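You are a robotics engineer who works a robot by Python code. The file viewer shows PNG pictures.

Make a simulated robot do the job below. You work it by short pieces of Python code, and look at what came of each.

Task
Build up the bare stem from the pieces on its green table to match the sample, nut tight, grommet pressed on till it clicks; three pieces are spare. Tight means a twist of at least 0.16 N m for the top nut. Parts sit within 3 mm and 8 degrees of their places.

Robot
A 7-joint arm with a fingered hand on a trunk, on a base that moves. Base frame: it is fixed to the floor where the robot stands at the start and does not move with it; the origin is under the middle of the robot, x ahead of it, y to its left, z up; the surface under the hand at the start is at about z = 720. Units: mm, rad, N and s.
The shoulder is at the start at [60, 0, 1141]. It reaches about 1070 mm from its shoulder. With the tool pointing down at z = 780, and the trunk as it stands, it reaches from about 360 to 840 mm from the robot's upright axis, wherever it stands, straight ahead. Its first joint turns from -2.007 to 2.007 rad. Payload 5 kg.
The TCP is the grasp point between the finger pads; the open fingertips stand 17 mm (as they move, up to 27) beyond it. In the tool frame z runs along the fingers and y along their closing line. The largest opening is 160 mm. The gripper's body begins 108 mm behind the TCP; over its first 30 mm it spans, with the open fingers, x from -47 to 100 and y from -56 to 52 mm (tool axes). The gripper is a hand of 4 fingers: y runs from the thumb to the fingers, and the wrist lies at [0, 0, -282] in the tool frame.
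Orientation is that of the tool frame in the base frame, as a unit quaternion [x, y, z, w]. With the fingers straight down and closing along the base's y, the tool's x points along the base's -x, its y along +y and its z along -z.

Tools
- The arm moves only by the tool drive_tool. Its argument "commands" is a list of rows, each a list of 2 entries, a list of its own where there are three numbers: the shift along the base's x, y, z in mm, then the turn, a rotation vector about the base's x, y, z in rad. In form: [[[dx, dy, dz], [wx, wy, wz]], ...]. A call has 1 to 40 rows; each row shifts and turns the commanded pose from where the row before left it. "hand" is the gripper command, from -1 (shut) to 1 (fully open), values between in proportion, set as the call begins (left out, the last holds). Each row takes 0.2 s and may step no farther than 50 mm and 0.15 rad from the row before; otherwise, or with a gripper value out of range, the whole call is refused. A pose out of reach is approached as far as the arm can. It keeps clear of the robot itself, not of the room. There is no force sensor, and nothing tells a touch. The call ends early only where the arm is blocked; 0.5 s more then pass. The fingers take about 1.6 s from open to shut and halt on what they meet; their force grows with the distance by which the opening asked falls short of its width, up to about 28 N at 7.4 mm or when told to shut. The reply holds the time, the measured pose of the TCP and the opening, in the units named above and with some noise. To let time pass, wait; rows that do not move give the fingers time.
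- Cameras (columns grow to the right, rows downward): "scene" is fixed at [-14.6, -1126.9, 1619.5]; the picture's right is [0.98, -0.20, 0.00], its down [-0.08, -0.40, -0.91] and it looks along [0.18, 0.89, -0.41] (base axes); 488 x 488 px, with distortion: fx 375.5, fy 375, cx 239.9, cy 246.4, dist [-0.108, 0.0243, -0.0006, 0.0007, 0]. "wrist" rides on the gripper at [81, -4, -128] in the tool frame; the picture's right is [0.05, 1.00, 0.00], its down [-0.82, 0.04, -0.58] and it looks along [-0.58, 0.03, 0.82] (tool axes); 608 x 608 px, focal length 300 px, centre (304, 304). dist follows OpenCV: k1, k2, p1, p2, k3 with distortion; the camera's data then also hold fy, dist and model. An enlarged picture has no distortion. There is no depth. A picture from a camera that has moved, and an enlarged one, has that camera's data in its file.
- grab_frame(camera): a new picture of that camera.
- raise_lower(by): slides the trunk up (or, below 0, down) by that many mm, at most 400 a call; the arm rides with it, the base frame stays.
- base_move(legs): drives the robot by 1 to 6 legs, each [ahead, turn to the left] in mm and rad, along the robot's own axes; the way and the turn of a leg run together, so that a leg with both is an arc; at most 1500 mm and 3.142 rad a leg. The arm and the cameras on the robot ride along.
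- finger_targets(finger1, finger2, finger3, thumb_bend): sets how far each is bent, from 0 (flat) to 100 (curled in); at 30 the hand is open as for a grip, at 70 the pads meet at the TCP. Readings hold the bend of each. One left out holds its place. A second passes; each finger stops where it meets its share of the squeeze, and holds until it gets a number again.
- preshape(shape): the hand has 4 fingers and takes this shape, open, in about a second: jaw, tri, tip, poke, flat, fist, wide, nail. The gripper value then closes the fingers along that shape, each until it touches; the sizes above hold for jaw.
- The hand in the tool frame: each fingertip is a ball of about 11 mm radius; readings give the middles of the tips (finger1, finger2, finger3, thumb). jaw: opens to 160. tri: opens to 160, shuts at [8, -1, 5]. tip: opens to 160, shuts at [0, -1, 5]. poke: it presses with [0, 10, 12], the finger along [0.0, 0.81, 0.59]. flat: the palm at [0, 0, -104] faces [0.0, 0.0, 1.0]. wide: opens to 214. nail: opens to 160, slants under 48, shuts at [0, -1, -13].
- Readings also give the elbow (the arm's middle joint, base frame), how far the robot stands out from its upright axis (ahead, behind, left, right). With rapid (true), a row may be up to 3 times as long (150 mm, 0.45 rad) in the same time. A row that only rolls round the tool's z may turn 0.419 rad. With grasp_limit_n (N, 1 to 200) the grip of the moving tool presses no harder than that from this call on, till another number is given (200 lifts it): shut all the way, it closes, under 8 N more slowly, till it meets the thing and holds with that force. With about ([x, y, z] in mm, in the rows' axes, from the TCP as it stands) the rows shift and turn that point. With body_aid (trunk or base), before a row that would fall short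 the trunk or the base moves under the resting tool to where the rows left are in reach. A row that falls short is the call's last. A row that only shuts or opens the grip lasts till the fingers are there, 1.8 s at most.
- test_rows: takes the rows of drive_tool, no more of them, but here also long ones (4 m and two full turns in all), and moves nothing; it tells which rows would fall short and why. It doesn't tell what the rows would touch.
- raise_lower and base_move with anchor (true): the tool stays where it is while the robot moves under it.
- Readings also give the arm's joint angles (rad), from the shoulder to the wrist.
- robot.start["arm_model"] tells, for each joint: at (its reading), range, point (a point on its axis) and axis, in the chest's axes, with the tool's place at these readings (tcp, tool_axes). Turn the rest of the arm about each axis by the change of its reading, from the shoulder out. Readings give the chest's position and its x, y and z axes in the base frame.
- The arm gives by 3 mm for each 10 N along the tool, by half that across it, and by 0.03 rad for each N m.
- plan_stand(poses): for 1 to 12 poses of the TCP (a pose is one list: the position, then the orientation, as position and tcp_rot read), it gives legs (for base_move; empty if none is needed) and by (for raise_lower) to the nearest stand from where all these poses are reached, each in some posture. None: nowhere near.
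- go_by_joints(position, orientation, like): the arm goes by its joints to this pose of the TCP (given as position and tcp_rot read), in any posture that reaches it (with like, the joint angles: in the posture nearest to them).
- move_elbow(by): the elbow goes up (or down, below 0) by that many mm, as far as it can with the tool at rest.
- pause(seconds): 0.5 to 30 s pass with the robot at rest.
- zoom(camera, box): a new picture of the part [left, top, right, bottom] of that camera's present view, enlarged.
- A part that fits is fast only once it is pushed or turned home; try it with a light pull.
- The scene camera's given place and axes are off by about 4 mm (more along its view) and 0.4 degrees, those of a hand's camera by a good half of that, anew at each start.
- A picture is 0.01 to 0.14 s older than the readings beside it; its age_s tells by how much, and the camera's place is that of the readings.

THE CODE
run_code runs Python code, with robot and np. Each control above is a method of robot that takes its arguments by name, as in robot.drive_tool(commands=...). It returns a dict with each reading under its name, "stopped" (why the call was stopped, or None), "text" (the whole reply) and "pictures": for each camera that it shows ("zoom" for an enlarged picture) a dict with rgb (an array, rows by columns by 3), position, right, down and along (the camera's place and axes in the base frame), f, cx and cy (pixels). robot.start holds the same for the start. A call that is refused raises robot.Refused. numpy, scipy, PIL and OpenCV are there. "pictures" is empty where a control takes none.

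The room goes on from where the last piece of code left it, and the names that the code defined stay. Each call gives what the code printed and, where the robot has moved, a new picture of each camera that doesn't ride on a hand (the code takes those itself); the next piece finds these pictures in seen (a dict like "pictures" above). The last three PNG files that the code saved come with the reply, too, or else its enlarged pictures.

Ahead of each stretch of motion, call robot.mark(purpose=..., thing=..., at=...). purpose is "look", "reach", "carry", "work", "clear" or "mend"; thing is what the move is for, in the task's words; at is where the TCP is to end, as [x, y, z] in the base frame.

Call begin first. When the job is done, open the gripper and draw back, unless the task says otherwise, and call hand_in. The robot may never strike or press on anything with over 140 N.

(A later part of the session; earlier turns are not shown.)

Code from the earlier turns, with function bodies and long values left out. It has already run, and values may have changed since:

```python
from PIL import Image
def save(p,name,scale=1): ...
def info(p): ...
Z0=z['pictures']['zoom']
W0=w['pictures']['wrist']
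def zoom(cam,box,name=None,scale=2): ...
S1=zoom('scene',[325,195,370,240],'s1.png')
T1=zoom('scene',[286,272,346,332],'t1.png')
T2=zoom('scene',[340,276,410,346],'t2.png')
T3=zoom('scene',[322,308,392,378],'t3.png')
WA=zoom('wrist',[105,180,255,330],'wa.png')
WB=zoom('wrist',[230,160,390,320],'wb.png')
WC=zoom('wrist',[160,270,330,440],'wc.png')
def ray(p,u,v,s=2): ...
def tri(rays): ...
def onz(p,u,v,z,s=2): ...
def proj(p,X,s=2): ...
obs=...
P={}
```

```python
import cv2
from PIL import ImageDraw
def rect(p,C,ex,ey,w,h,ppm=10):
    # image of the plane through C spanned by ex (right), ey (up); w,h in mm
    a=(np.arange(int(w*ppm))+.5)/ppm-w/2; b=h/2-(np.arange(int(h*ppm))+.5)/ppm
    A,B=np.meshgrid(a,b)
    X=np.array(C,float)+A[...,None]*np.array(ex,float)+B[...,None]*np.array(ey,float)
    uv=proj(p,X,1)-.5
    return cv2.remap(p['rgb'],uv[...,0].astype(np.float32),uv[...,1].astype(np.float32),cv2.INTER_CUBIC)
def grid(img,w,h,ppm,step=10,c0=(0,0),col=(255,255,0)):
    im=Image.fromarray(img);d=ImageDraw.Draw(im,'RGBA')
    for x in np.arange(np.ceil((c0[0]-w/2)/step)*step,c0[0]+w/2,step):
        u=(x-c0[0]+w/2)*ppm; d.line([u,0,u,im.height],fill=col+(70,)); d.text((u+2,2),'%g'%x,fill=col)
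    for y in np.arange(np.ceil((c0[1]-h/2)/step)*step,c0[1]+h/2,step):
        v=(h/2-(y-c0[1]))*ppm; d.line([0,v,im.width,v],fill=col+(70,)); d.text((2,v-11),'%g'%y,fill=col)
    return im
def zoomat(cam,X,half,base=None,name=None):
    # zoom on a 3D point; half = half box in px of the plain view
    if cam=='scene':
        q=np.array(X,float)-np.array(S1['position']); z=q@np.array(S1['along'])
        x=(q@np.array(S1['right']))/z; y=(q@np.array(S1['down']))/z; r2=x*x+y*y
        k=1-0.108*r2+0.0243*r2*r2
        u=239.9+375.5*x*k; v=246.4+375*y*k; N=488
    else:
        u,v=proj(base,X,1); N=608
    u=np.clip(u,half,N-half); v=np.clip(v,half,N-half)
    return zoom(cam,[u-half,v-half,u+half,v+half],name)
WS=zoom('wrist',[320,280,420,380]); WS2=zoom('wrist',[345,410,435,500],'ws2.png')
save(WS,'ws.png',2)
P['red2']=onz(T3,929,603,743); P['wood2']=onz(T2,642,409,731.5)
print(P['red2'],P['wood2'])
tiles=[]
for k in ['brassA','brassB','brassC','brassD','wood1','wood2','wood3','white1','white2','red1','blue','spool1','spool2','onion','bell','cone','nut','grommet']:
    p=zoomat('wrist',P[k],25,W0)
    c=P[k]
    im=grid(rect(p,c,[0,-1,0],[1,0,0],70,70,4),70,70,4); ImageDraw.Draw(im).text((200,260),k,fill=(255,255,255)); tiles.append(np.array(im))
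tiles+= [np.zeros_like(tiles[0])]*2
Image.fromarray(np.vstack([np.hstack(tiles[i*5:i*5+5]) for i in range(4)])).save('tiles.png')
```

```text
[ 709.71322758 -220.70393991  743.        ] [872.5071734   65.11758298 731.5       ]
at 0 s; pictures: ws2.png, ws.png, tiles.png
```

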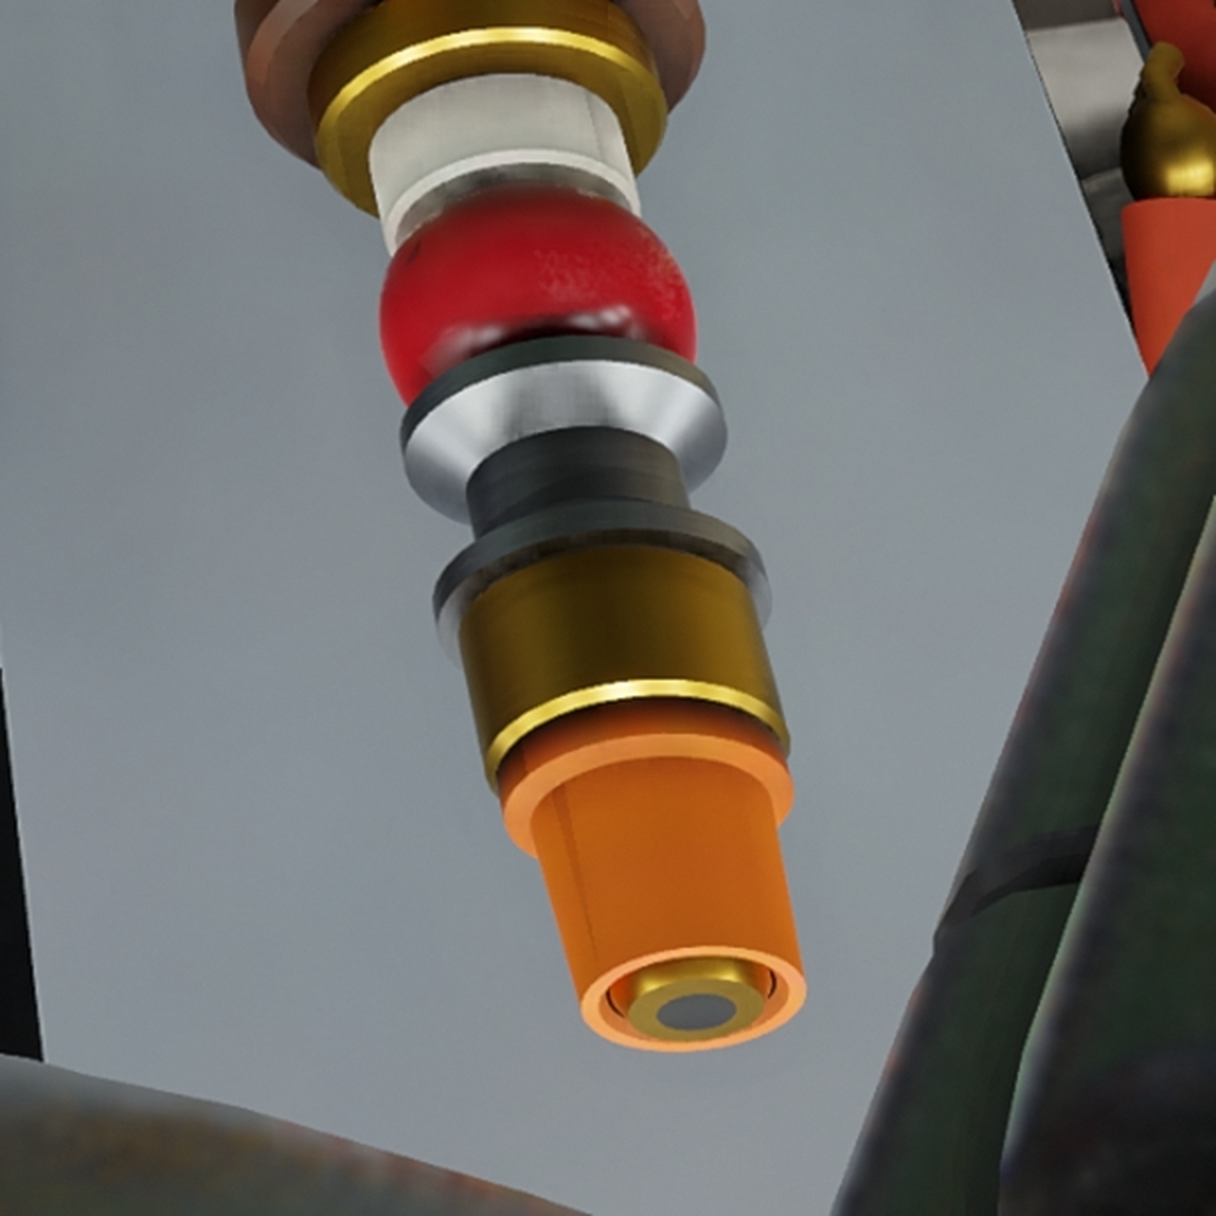

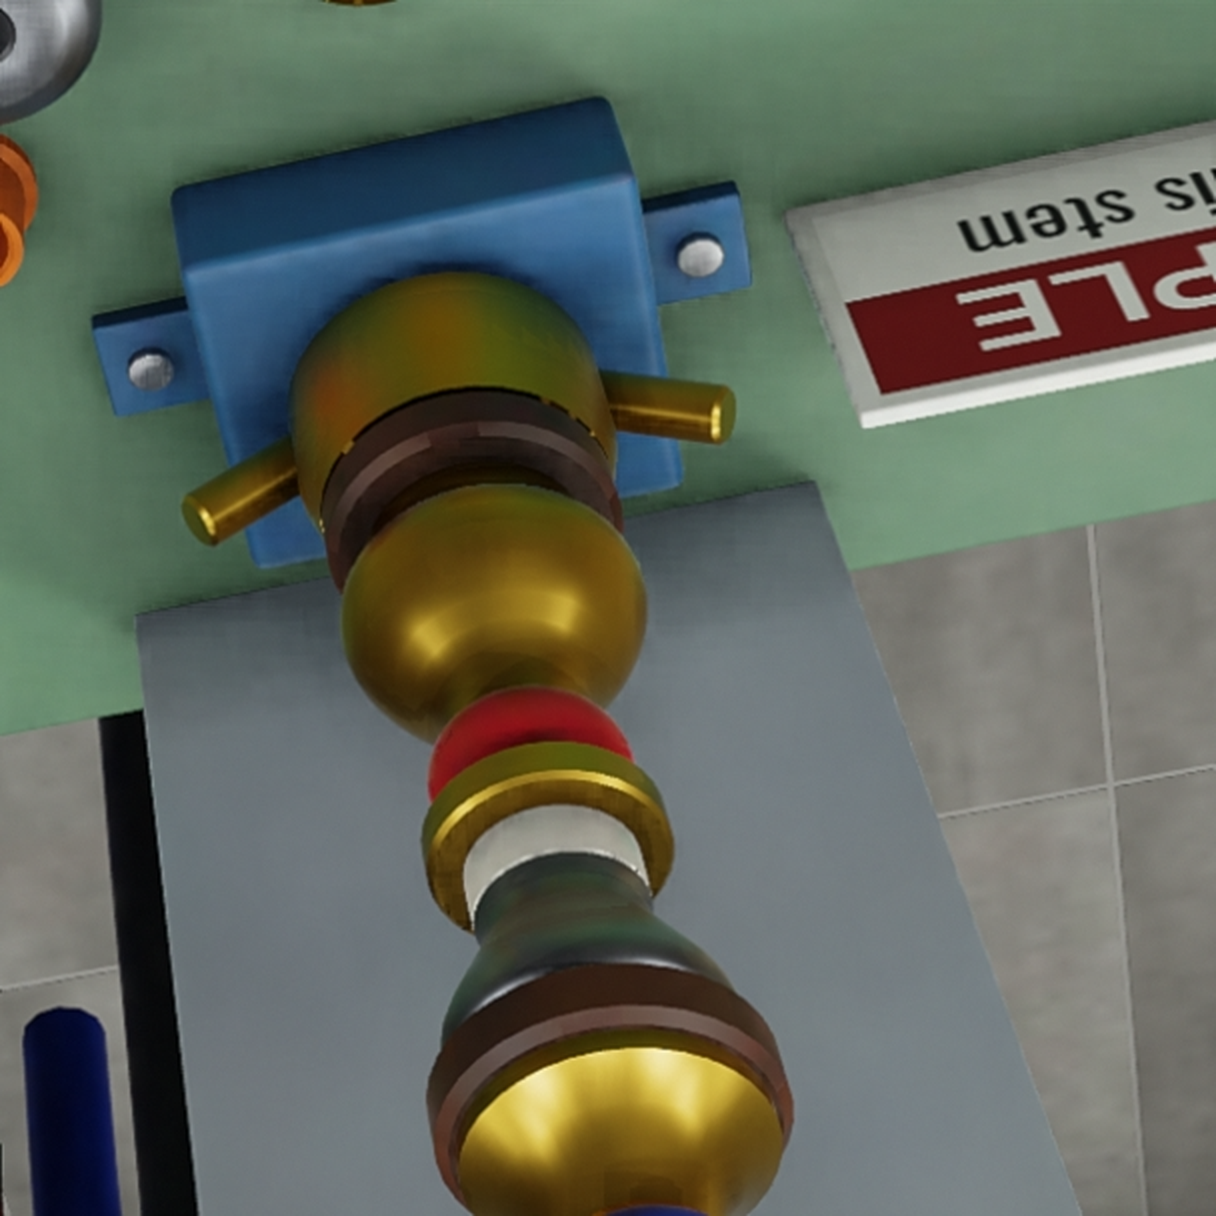

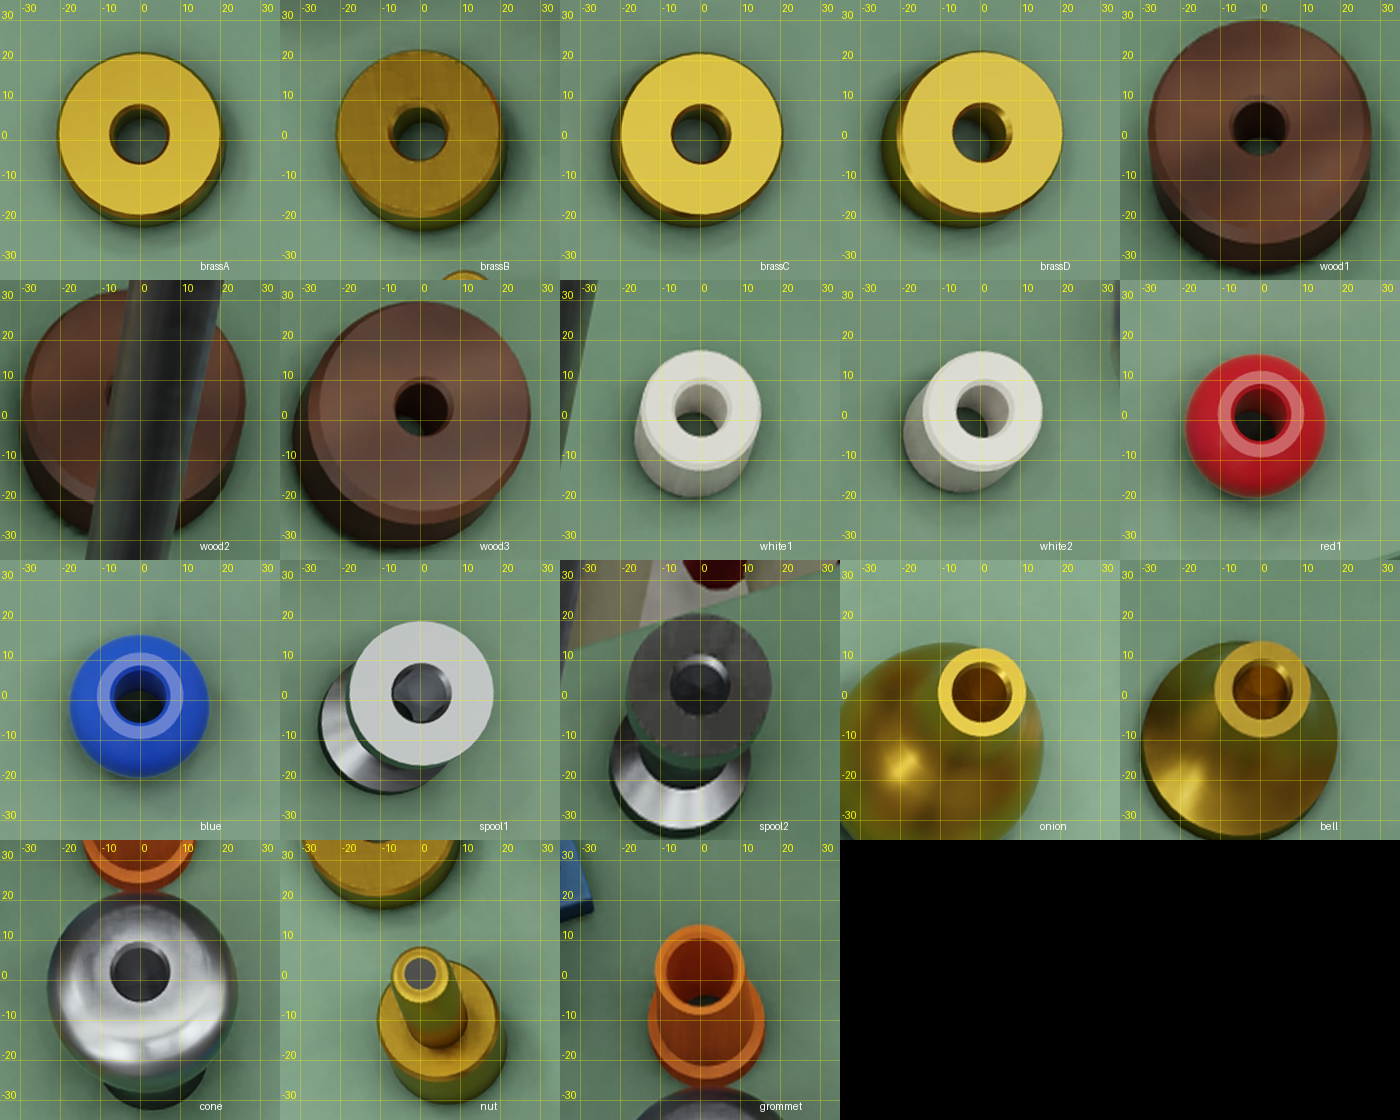

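```python
x,e=tri([ray(S1,635,82),ray(WS2,697,1012)]);print('sample top',x,e); SAMP=x
SC=np.array(S1['position'])
def sideview(C,h=110,w=80,ppm=8,cam='scene',base=None,half=None):
    C=np.array(C,float)
    pos=SC if cam=='scene' else np.array(base['position'])
    d=C-pos; dist=np.linalg.norm(d); d[2]=0; d/=np.linalg.norm(d); ex=np.array([d[1],-d[0],0])
    if half is None: half=max(h,w)/2*(375 if cam=='scene' else 300)/dist*1.35
    p=zoomat(cam,C,half,base)
    return grid(rect(p,C,ex,[0,0,1],w,h,ppm),w,h,ppm,10,(0,C[2])),p,ex
ims=[np.array(sideview([x[0],x[1],zc],130,70,7)[0]) for zc in (830,950,1080)]
Image.fromarray(np.hstack(ims)).save('samp.png')
ims=[np.array(sideview([636,103.7,1100],60,40,16)[0]),np.array(sideview([636,103.7,1100],60,40,16,'wrist',W0)[0])]
Image.fromarray(np.hstack(ims)).save('rod.png')
ims=[np.array(sideview([P[k][0],P[k][1],738],60,64,6)[0]) for k in ['brassC','wood3','white2','red1','spool1','onion','bell','nut','grommet','cone','brassA','blue']]
Image.fromarray(np.vstack([np.hstack(ims[i*4:i*4+4]) for i in range(3)])).save('sides.png')
```

```text
sample top [ 782.66738245  303.60143219 1146.0647598 ] [2.2, 2.2]
at 0 s; pictures: samp.png, rod.png, sides.png
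```

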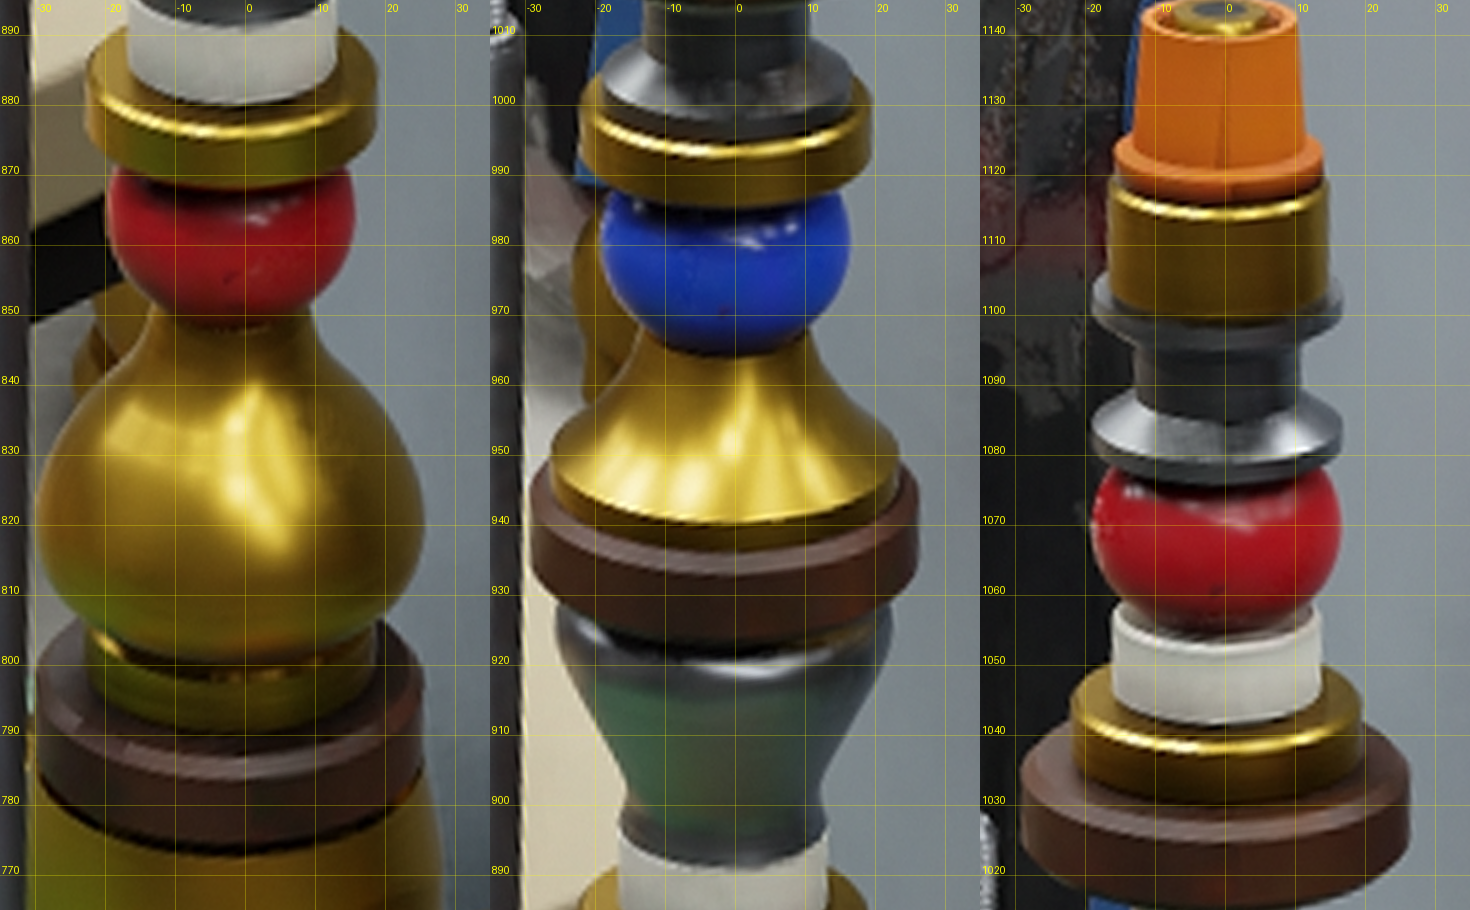

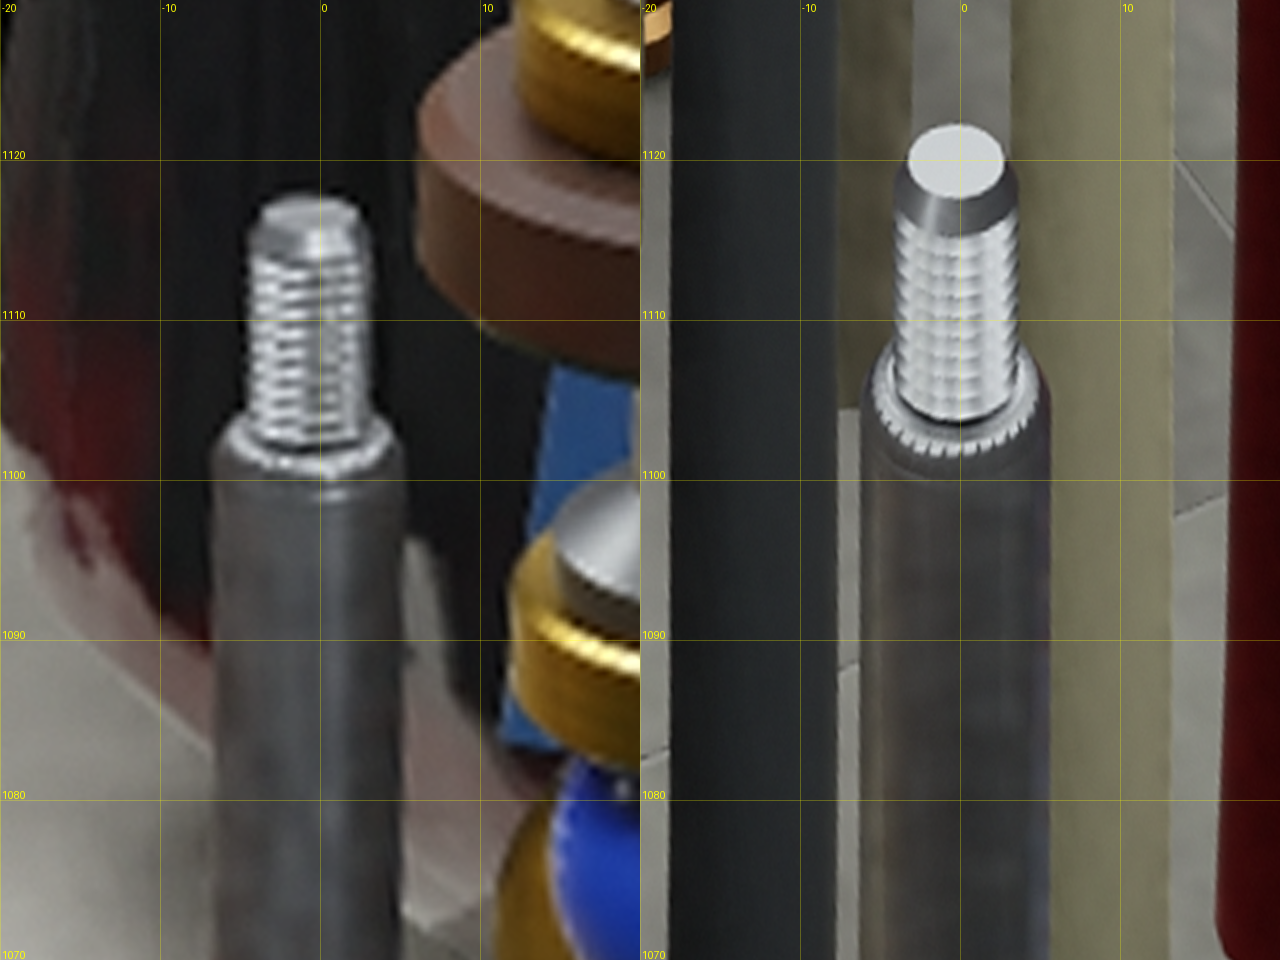

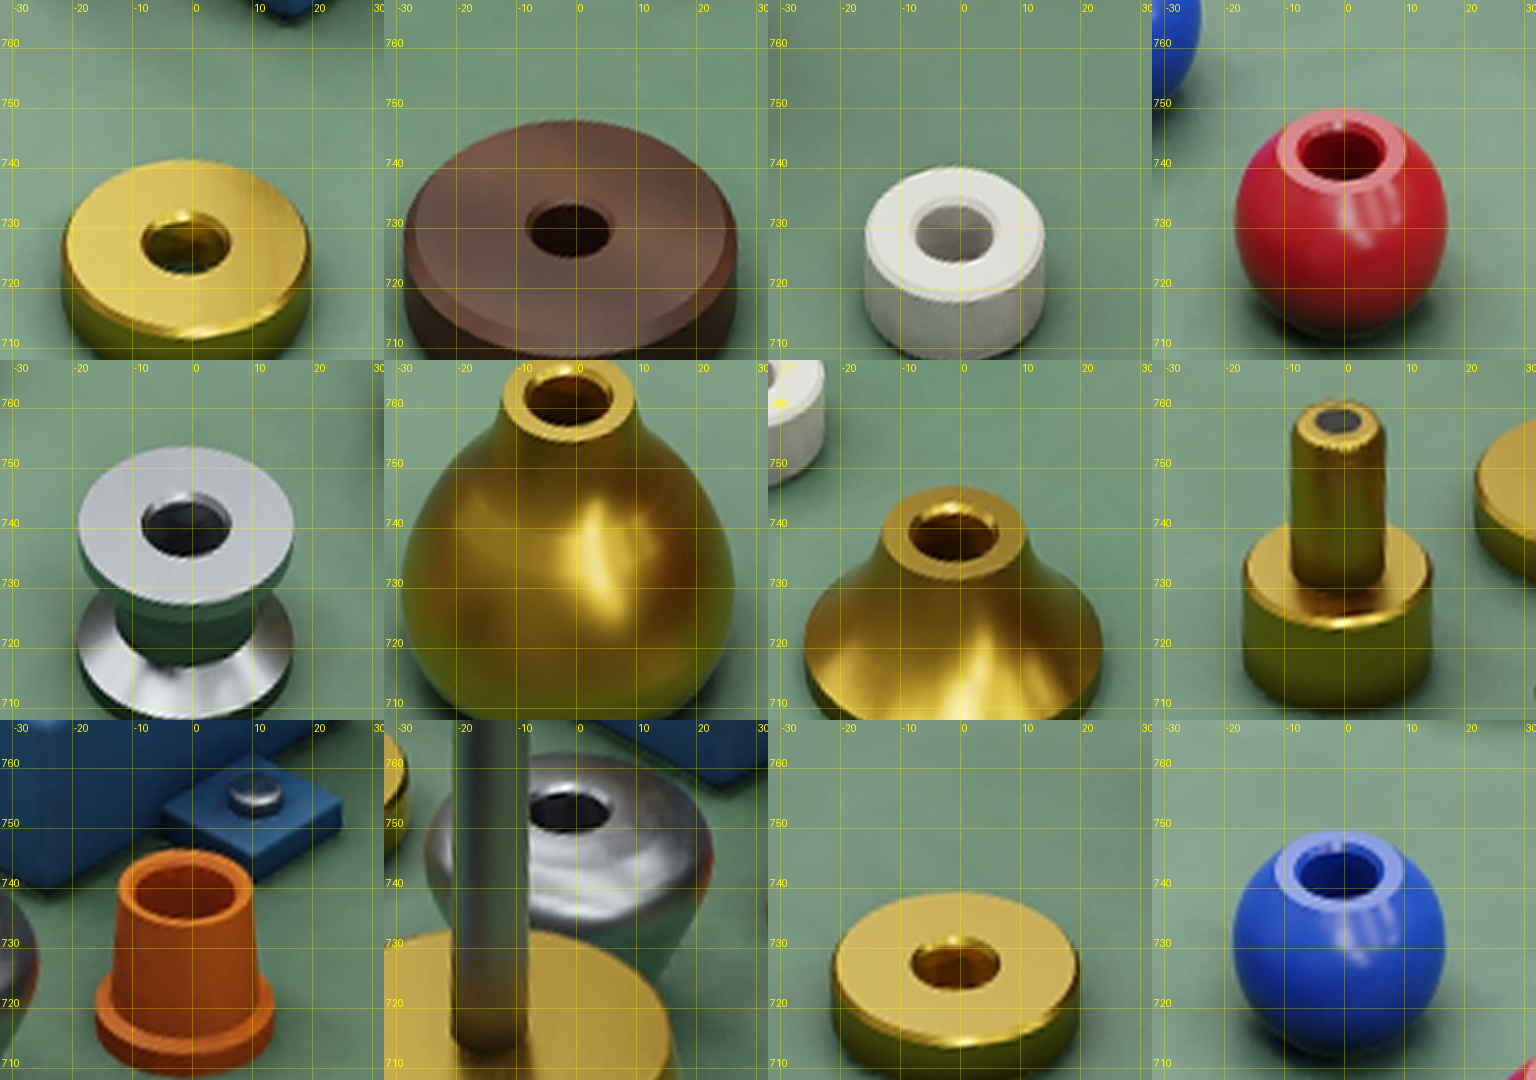

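```python
H1=zoom('scene',[245,95,345,215],'h1.png')
H2=zoom('scene',[140,70,340,310],'h2.png')
im,_,_=sideview([433.8,156.9,1380],420,300,2.5); im.save('h3.png')
```

```text
at 0 s; pictures: h1.png, h2.png, h3.png
```

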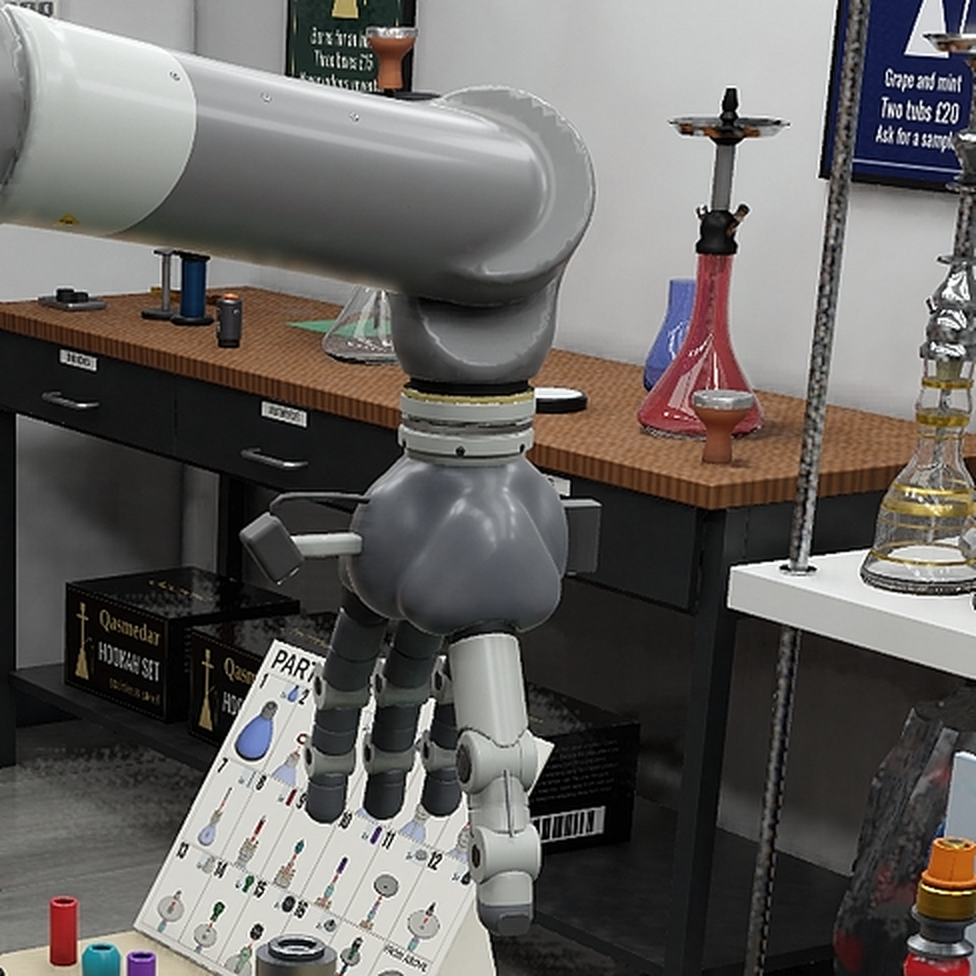

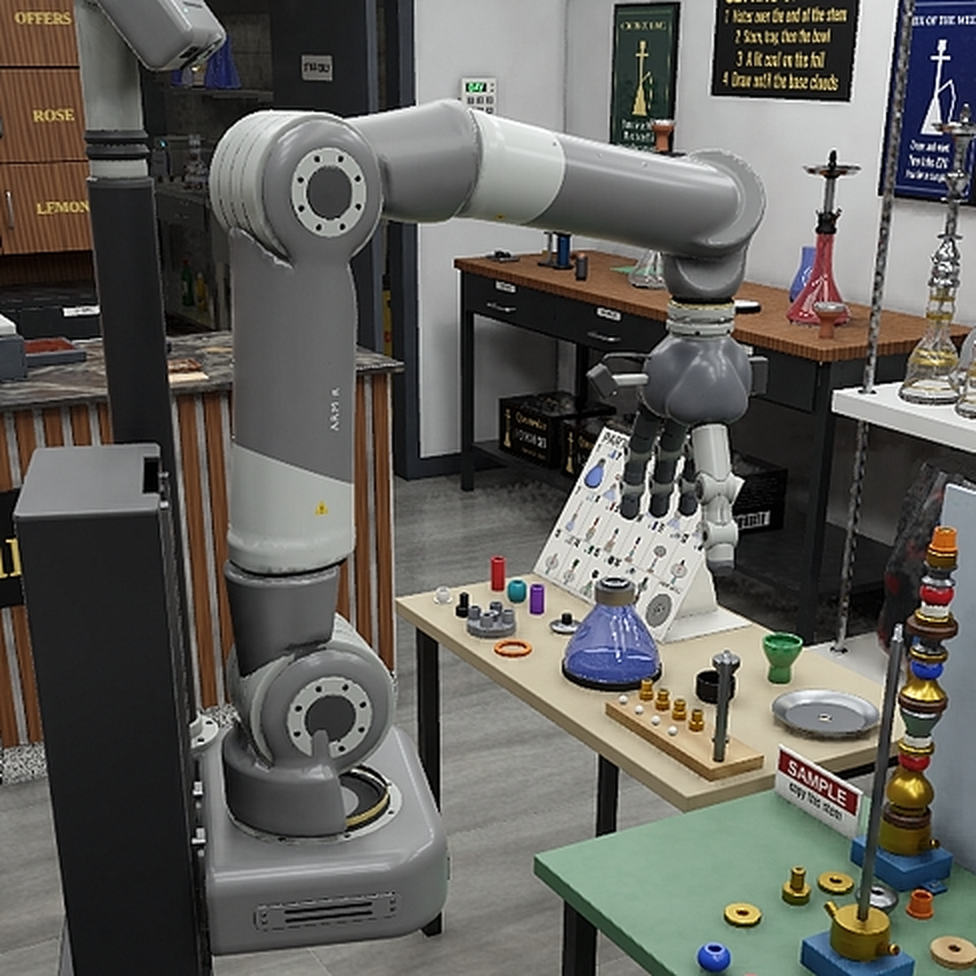

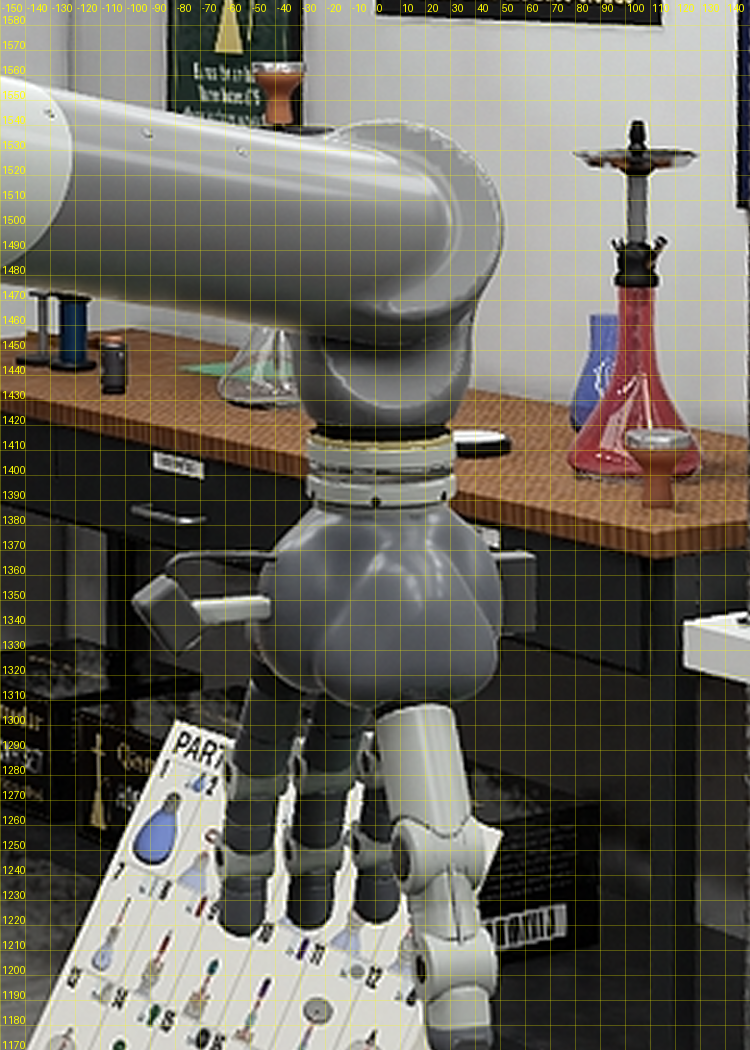

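```python
for n,(u,v) in dict(c1=(7,432),c2=(583,920),board_r=(540,460),sign_l=(291,358),sign_r=(380,411),far=(905,682)).items():
    print(n,np.round(onz(Z0,u,v,719.5)))
for n,(u,v) in dict(bl=(137,617),br=(815,483),sign=(790,215)).items(): print(n,np.round(onz(WS,u,v,719.5)))
for n,(u,v) in dict(c0=(687,157),c1=(113,325),c2=(266,553)).items(): print(n,np.round(onz(W0,u,v,719.5,1.5)))
# board top
o,d=ray(Z0,613,36); b=onz(Z0,540,460,719.5); t=np.linalg.norm((b-o)[:2])/np.linalg.norm(d[:2]); print('board top',o+d*t)
top=grid(rect(W0,[700,50,719.5],[0,-1,0],[1,0,0],900,700,1.3),900,700,1.3,50,(-50,700)); top.save('top.png')
from scipy.spatial.transform import Rotation as Rot
AM=robot.start['arm_model']
def fk(q,chest=np.array([1.1,.7,1141.4])):
    R=np.eye(3);t=np.zeros(3);pts=[]
    for i in range(7):
        p=R@np.array(AM['point'][i])+t; a=R@np.array(AM['axis'][i]); pts.append(p+chest)
        Ri=Rot.from_rotvec(a/np.linalg.norm(a)*(q[i]-AM['at'][i])).as_matrix()
        R=Ri@R; t=Ri@(t-p)+p
    return R@np.array(AM['tcp'])+t+chest, R@np.array(AM['tool_axes']).T, np.array(pts)
print(fk(robot.start['joint angles']))
```

```text
c1 [354. 417. 720.]
c2 [ 590. -322.  719.]
board_r [871. 255. 720.]
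sign_l [707. 519. 720.]
sign_r [754. 383. 720.]
far [ 987. -135.  720.]
bl [874. 255. 720.]
br [829. 398. 720.]
sign [760. 378. 720.]
c0 [356. 420. 720.]
c1 [ 591. -315.  720.]
c2 [1046. -188.  720.]
board top [ 874.32749844  252.53705096 1164.26334736]
(array([ 434.49992422,  158.91681874, 1212.31988806]), array([[-9.99999600e-01,  1.44020439e-04,  8.82206345e-04],
       [ 1.44475759e-04,  9.99999861e-01,  5.16074039e-04],
       [-8.82131889e-04,  5.16201290e-04, -9.99999483e-01]]), array([[ 6.11000000e+01,  6.00000000e-01,  1.04150000e+03],
       [ 6.10999936e+01,  5.99999998e-01,  1.14150000e+03],
       [ 5.27157592e+01, -9.02756613e-01,  1.25720111e+03],
       [ 6.97527468e+01,  1.05912418e+01,  1.53009905e+03],
       [ 1.91051717e+02,  6.02916816e+01,  1.54500597e+03],
       [ 4.34251392e+02,  1.58699611e+02,  1.49401971e+03],
       [ 4.34313150e+02,  1.58728736e+02,  1.42401975e+03]]))
at 0 s; pictures: top.png
```

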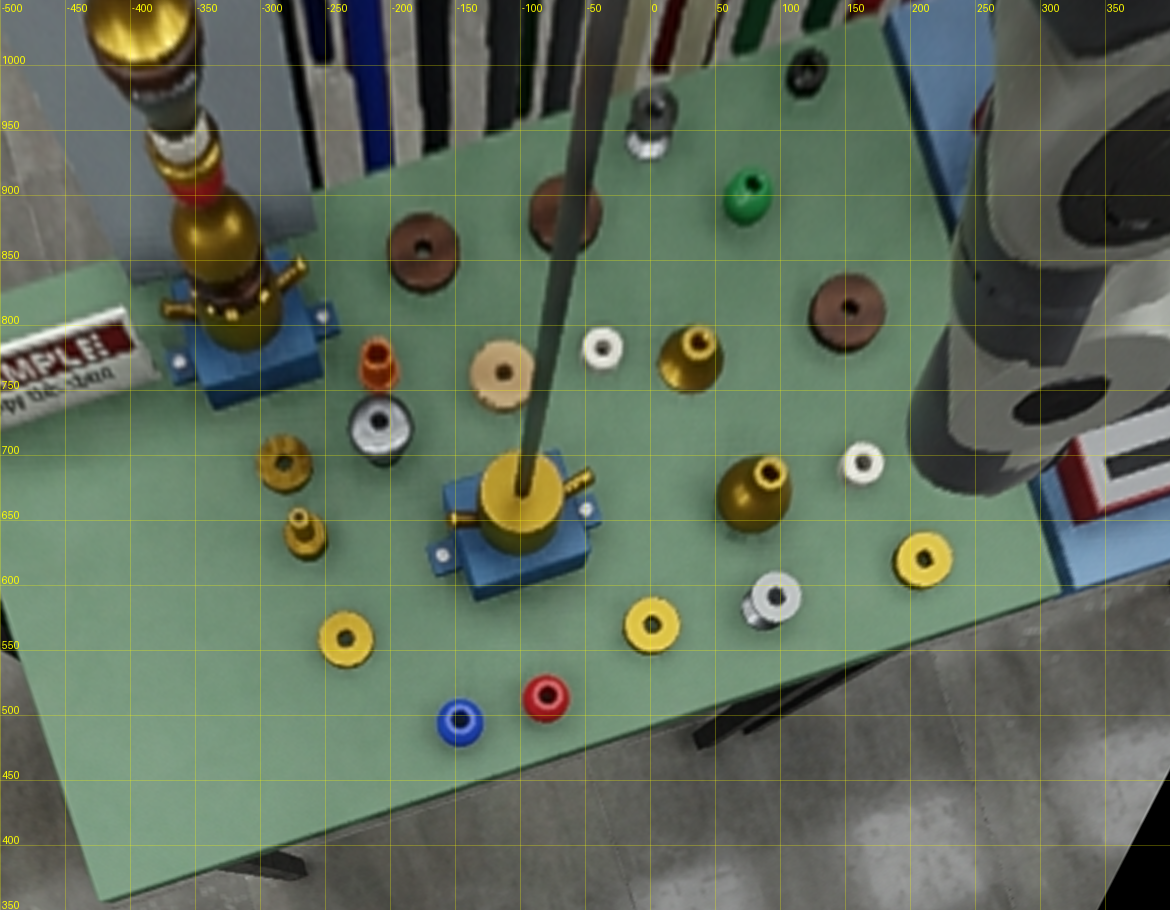

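```python
robot.mark(purpose='reach',thing='first dark wood disc',at=[793,-147,742])
r=robot.preshape(shape='tip'); print(r['text'])
H1=zoom('scene',[255,135,325,215],'h1.png')
W1=robot.grab_frame(camera='wrist')['pictures']['wrist']; save(W1,'w1.png',1.5)
```

```text
t: 0.9
position: [433.8, 156.9, 1211.5]
tcp_rot: [0.0, 1.0, 0.0, 0.0]
grip_width: 160.1
shape: tip
bend: [3.0, 30.0, 3.0, 25.0]
fingertips: [[30.4, 122.5, -12.8], [0.5, 89.5, 8.0], [-29.4, 122.2, -12.4], [-0.1, -93.2, 4.1]]
joint angles: [-0.175, -0.073, 0.213, 1.834, -0.48, 1.649, -1.682]
elbow: [71.2, 10.8, 1529.6]
trunk travel left (down, up): [-750.0, 240.0]
robot x, y, heading: [1.0, 0.8, -0.003]
stands out: [484.0, 302.0, 345.0, 345.0]
chest position: [1.1, 0.7, 1141.4]
chest axes: [[1.0, 0.0, 0.0], [0.0, 1.0, -0.0001], [0.0, 0.0001, 1.0]]
at 1 s; pictures: scene, h1.png, w1.png
```

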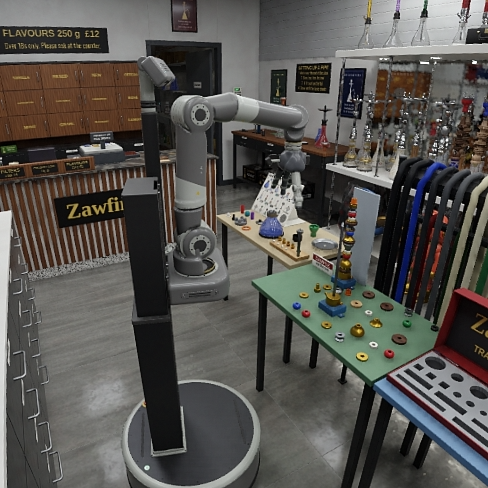

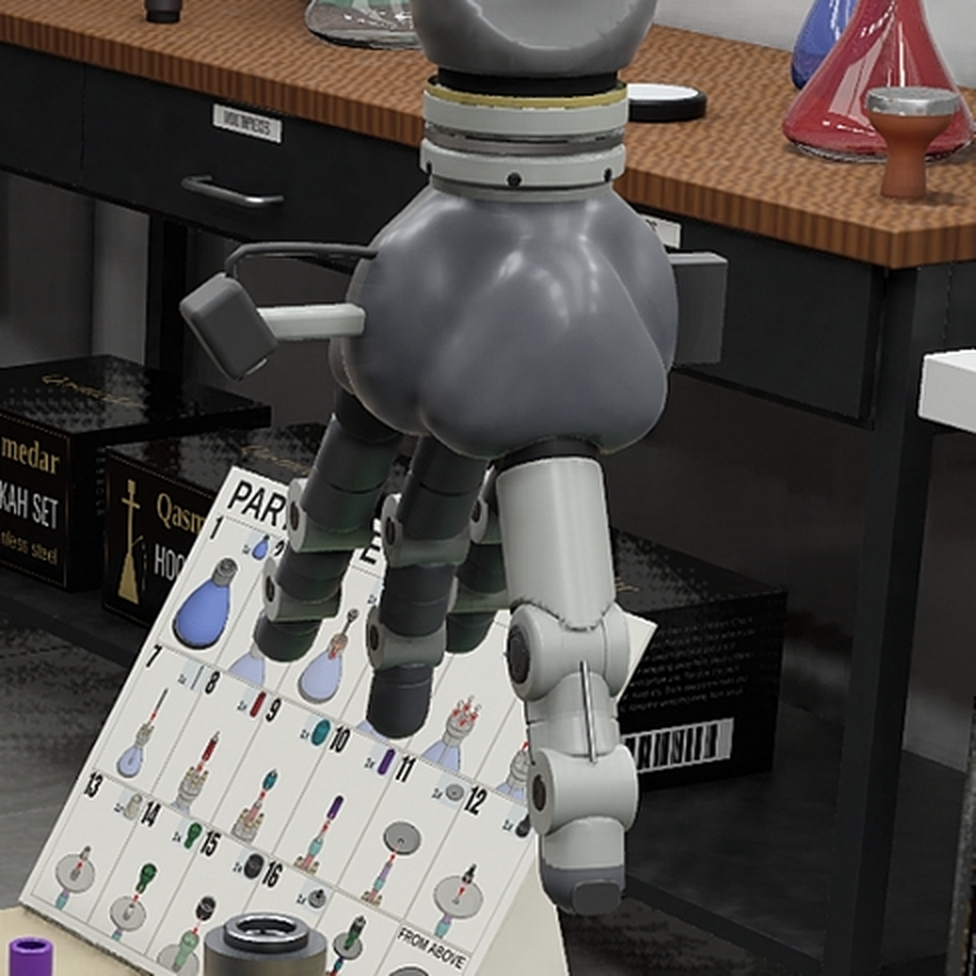

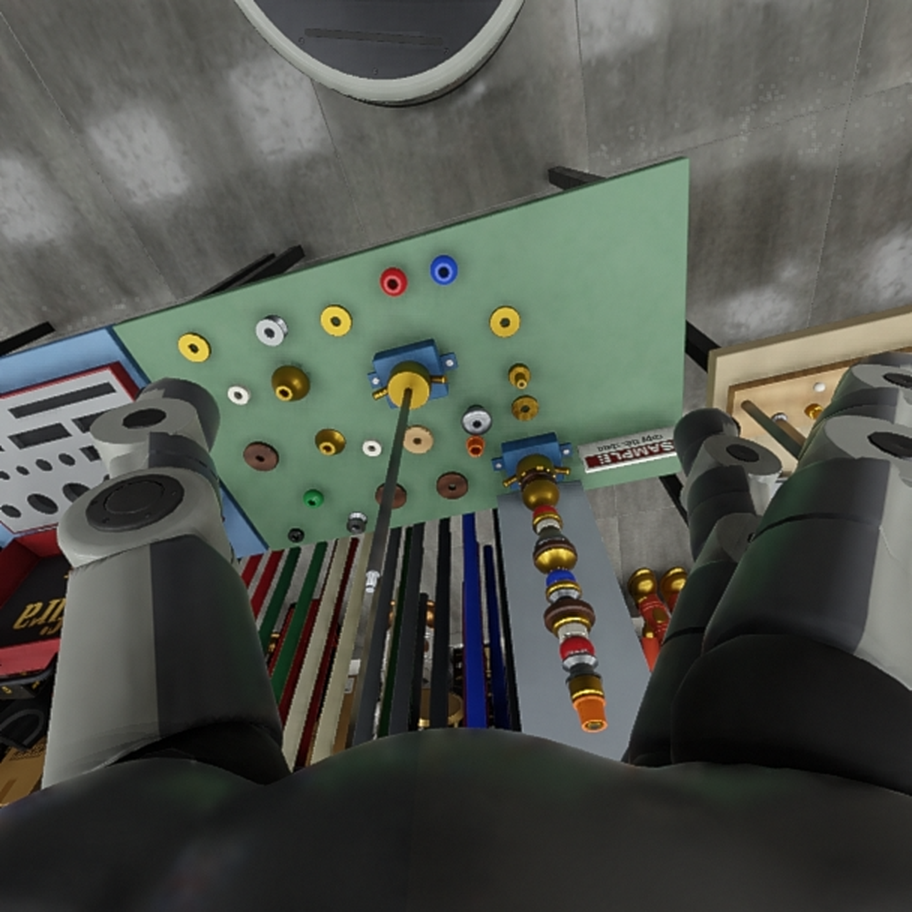

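```python
TAB=719.5
ROD=np.array([635.7,104.0]); TIPZ=1117.5; HUB=788.0
DIM={'wood':(56,12),'brass':(42,9),'onion':(55,44),'red':(35,25),'blue':(35,25),'green':(35,25),'white':(30,11),'cone':(48,36),'bell':(49,22),'spool':(36,22),'nut':(32,40),'grommet':(30,23),'light':(50,12),'black':(30,11)}
def kind(k): return k.rstrip('0123456789ABCD')
P['black']=onz(WC,264,630,730.5)
LOOSE={k:P[k][:2].copy() for k in P if kind(k) in DIM}
def RR(psi,th):
    return (Rot.from_euler('z',psi,degrees=True)*Rot.from_euler('y',-th,degrees=True)).as_matrix()@np.diag([-1.,1,-1])
def hand_spheres(op):
    S=[]
    def chain(pts,r):
        for a,b in zip(pts[:-1],pts[1:]):
            for t in np.linspace(0,1,4): S.append(list(np.array(a)*(1-t)+np.array(b)*t)+[r])
    h=op/2+11
    for s in (1,-1):
        S.append([0,s*h,15,11]); chain([[0,s*(h+4),-5],[0,s*(h*.6+35),-45],[0,s*38,-105]],15)
    for x in (30,-30):
        S.append([x,122.5,-13,11]); chain([[x,112,-27],[x,85,-62],[x,40,-105]],13)
    S+= [[0,0,-138,52],[0,-25,-125,32],[20,28,-125,28],[-20,28,-125,28],[86,-4,-134,20],[60,-4,-136,10],[0,0,-190,33],[0,0,-230,40],[0,0,-282,58]]
    return np.array(S,float)
SH=np.array([61.,0.6,1141.5])
def elbow(w):
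    d=w-SH;L=np.linalg.norm(d);u=d/L
    if L>775: return None
    a=(390**2-396**2+L*L)/(2*L);h=np.sqrt(390**2-a*a)
    n=np.array([0,0,1.])-u[2]*u;n/=np.linalg.norm(n);return SH+a*u+h*n
TA=np.radians(17.6); TU=np.array([np.cos(TA),np.sin(TA)]); TV=np.array([-np.sin(TA),np.cos(TA)])
def d_cyl(C,c,r,z0,z1):
    dr=np.linalg.norm(C[:,:2]-c,axis=1)-r; dz=np.maximum(z0-C[:,2],C[:,2]-z1)
    return np.where((dr>0)&(dz>0),np.hypot(dr,dz),np.maximum(dr,dz))
def d_box(C,c,hu,hv,z0,z1):
    q=np.stack([abs((C[:,:2]-c)@TU)-hu,abs((C[:,:2]-c)@TV)-hv,np.maximum(z0-C[:,2],C[:,2]-z1)],1)
    return np.linalg.norm(np.maximum(q,0),axis=1)+np.minimum(q.max(1),0)
STACKTOP=HUB
def clear(pos,R,op,skip=(),loose=None,stacktop=None,E=None,extra=None):
    loose=LOOSE if loose is None else loose; stacktop=STACKTOP if stacktop is None else stacktop
    S=hand_spheres(op)
    if extra is not None: S=np.vstack([S,extra])
    C=pos+S[:,:3]@R.T; r=S[:,3]
    w=pos+R@np.array([0,0,-282.]); e=elbow(w) if E is None else E
    if e is None: return -99,'reach'
    F=np.array([w+(e-w)*t for t in np.linspace(0,1,14)]); C=np.vstack([C,F]); r=np.r_[r,np.linspace(50,62,14)]
    s=SAMP[:2]
    D={'rod':d_cyl(C,ROD,6,700,TIPZ),'stack':d_cyl(C,ROD,28,700,stacktop),'hub':d_box(C,ROD,32,54,700,790),'block':d_box(C,ROD,38,47,700,750),'lug':d_box(C,ROD,12,67,700,728),
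       'samp':d_cyl(C,s,28,700,1147),'shub':d_box(C,s,32,54,700,790),'sblock':d_box(C,s,38,47,700,750),'slug':d_box(C,s,12,67,700,728),
       'board':d_box(C,np.array([852,327.]),4,77,700,1166),'sign':d_box(C,np.array([733,450.]),8,76,700,790),
       'case':d_box(C,np.array([890,-450.]),250,200,700,775),'lid':d_box(C,np.array([1010,-410.]),80,200,700,1000),'rack':d_box(C,np.array([1060,150.]),40,600,300,1400)}
    for k,c in loose.items():
        dd,hh=DIM[kind(k)]; D[k]=d_cyl(C,c,dd/2,700,TAB+hh)
    best=min(((float((v-r).min()),k) for k,v in D.items() if k not in skip))
    return round(best[0],1),best[1]
GZ={'wood':12,'brass':11.7,'onion':14,'red':12.5,'blue':12.5,'white':11.7,'cone':27,'bell':23,'spool':11.7,'nut':12,'grommet':14}
def tcp_for(pt,R,zt=15.): return np.array(pt,float)-R@np.array([0,-1,zt])
order=['wood3','brassD','onion','red2','brassC','white2','cone','wood2','bell','blue','brassA','spool1','wood1','brassB','white1','red1','spool2','nut','grommet']
lo=dict(LOOSE);st=HUB
for k in order:
    out=[]
    for psi in range(-60,91,10):
        R=RR(psi,30);pos=tcp_for([*lo[k],TAB+GZ[kind(k)]],R)
        c=clear(pos,R,DIM[kind(k)][0]+14,skip=(k,),loose=lo,stacktop=st); out.append('%d:%d%s'%(psi,c[0],c[1][:4]) if c[0]>0 else '.')
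    print(k,' '.join(out)); lo.pop(k); st+=DIM[kind(k)][1]
out=[]
for psi in range(-60,91,10):
    R=RR(psi,30);pos=tcp_for([*ROD,HUB+13],R); print(psi,clear(pos,R,70,skip=('rod','stack','hub')),end='; ')
```

```text
wood3 . -50:7gree -40:15gree -30:12bell . . . . 20:13onio 30:2onio . . 60:2onio . . .
brassD . . . . . . . . 20:17spoo 30:18spoo 40:25spoo 50:37case 60:33red2 70:27red2 80:22case 90:19red2
onion -60:2spoo -50:7spoo -40:11hub -30:0hub . . . . . 30:2hub 40:3bras 50:9bras 60:11spoo 70:5spoo 80:0spoo .
red2 -60:37whit -50:31whit -40:24whit -30:18whit -20:13whit -10:9whit 0:7whit 10:6whit 20:3case 30:0case . . . 70:3case 80:7case 90:14case
brassC . . . . . . 0:4red1 . . 30:10red1 40:15spoo 50:18red1 60:24spoo 70:32spoo 80:39spoo 90:35hub
white2 . . . -30:18bell -20:19bell -10:28bell 0:33spoo 10:18spoo 20:3spoo . . . 60:17spoo 70:17spoo 80:22case 90:22case
cone . . . . . . 0:3hub 10:5stac . . . . . . . .
wood2 . . . . . . . 10:1wood 20:17wood 30:10ligh . . . . . .
bell . . . . -20:8whit -10:5whit 0:5whit 10:2hub . . 40:4hub . 60:4hub 70:18hub 80:35hub 90:38spoo
blue -60:2bras -50:2bras -40:9bras -30:20red1 -20:15red1 -10:10red1 0:6red1 10:0red1 . . . 50:0red1 60:5red1 70:11red1 80:18red1 90:25red1
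brassA -60:12nut -50:19nut -40:24nut -30:30nut -20:36nut -10:43nut 0:47lug 10:41hub 20:33hub 30:23hub 40:16hub 50:13hub 60:15hub 70:17hub 80:21hub .
spool1 -60:19hub -50:9lug -40:1hub . -20:11hub -10:2hub 0:18hub 10:28red1 20:39red1 30:39red1 40:45red1 50:58red1 60:77red1 70:97red1 80:93case 90:84case
wood1 . . . . . . . . . . . . 60:2stac 70:9stac 80:7stac .
brassB . . . . . -10:7sign 0:18nut 10:27nut 20:30nut 30:22nut 40:14nut . . . . .
white1 . . . . . . . 10:4stac . . . . . . . .
red1 . . -40:6hub -30:24hub -20:42hub -10:60hub 0:69bloc 10:75bloc 20:78bloc 30:72bloc 40:66bloc 50:61bloc 60:56bloc 70:51bloc 80:45bloc 90:38hub
spool2 . . . . . . 0:18stac 10:24gree 20:31gree 30:38gree . . . . . .
nut . . -40:5shub -30:26shub -20:47shub -10:46lug 0:40hub 10:33hub 20:28hub 30:24hub 40:22hub 50:23hub . . . .
grommet . . . . . . . . . . . . . . . .
-60 (40.3, 'block'); -50 (40.1, 'block'); -40 (40.0, 'block'); -30 (40.0, 'block'); -20 (40.0, 'block'); -10 (40.0, 'block'); 0 (40.0, 'block'); 10 (40.0, 'block'); 20 (40.0, 'block'); 30 (40.0, 'block'); 40 (40.0, 'block'); 50 (40.0, 'block'); 60 (40.0, 'block'); 70 (40.0, 'block'); 80 (40.0, 'block'); 90 (40.2, 'block');
at 1 s; pictures: none, as the robot has not moved
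```

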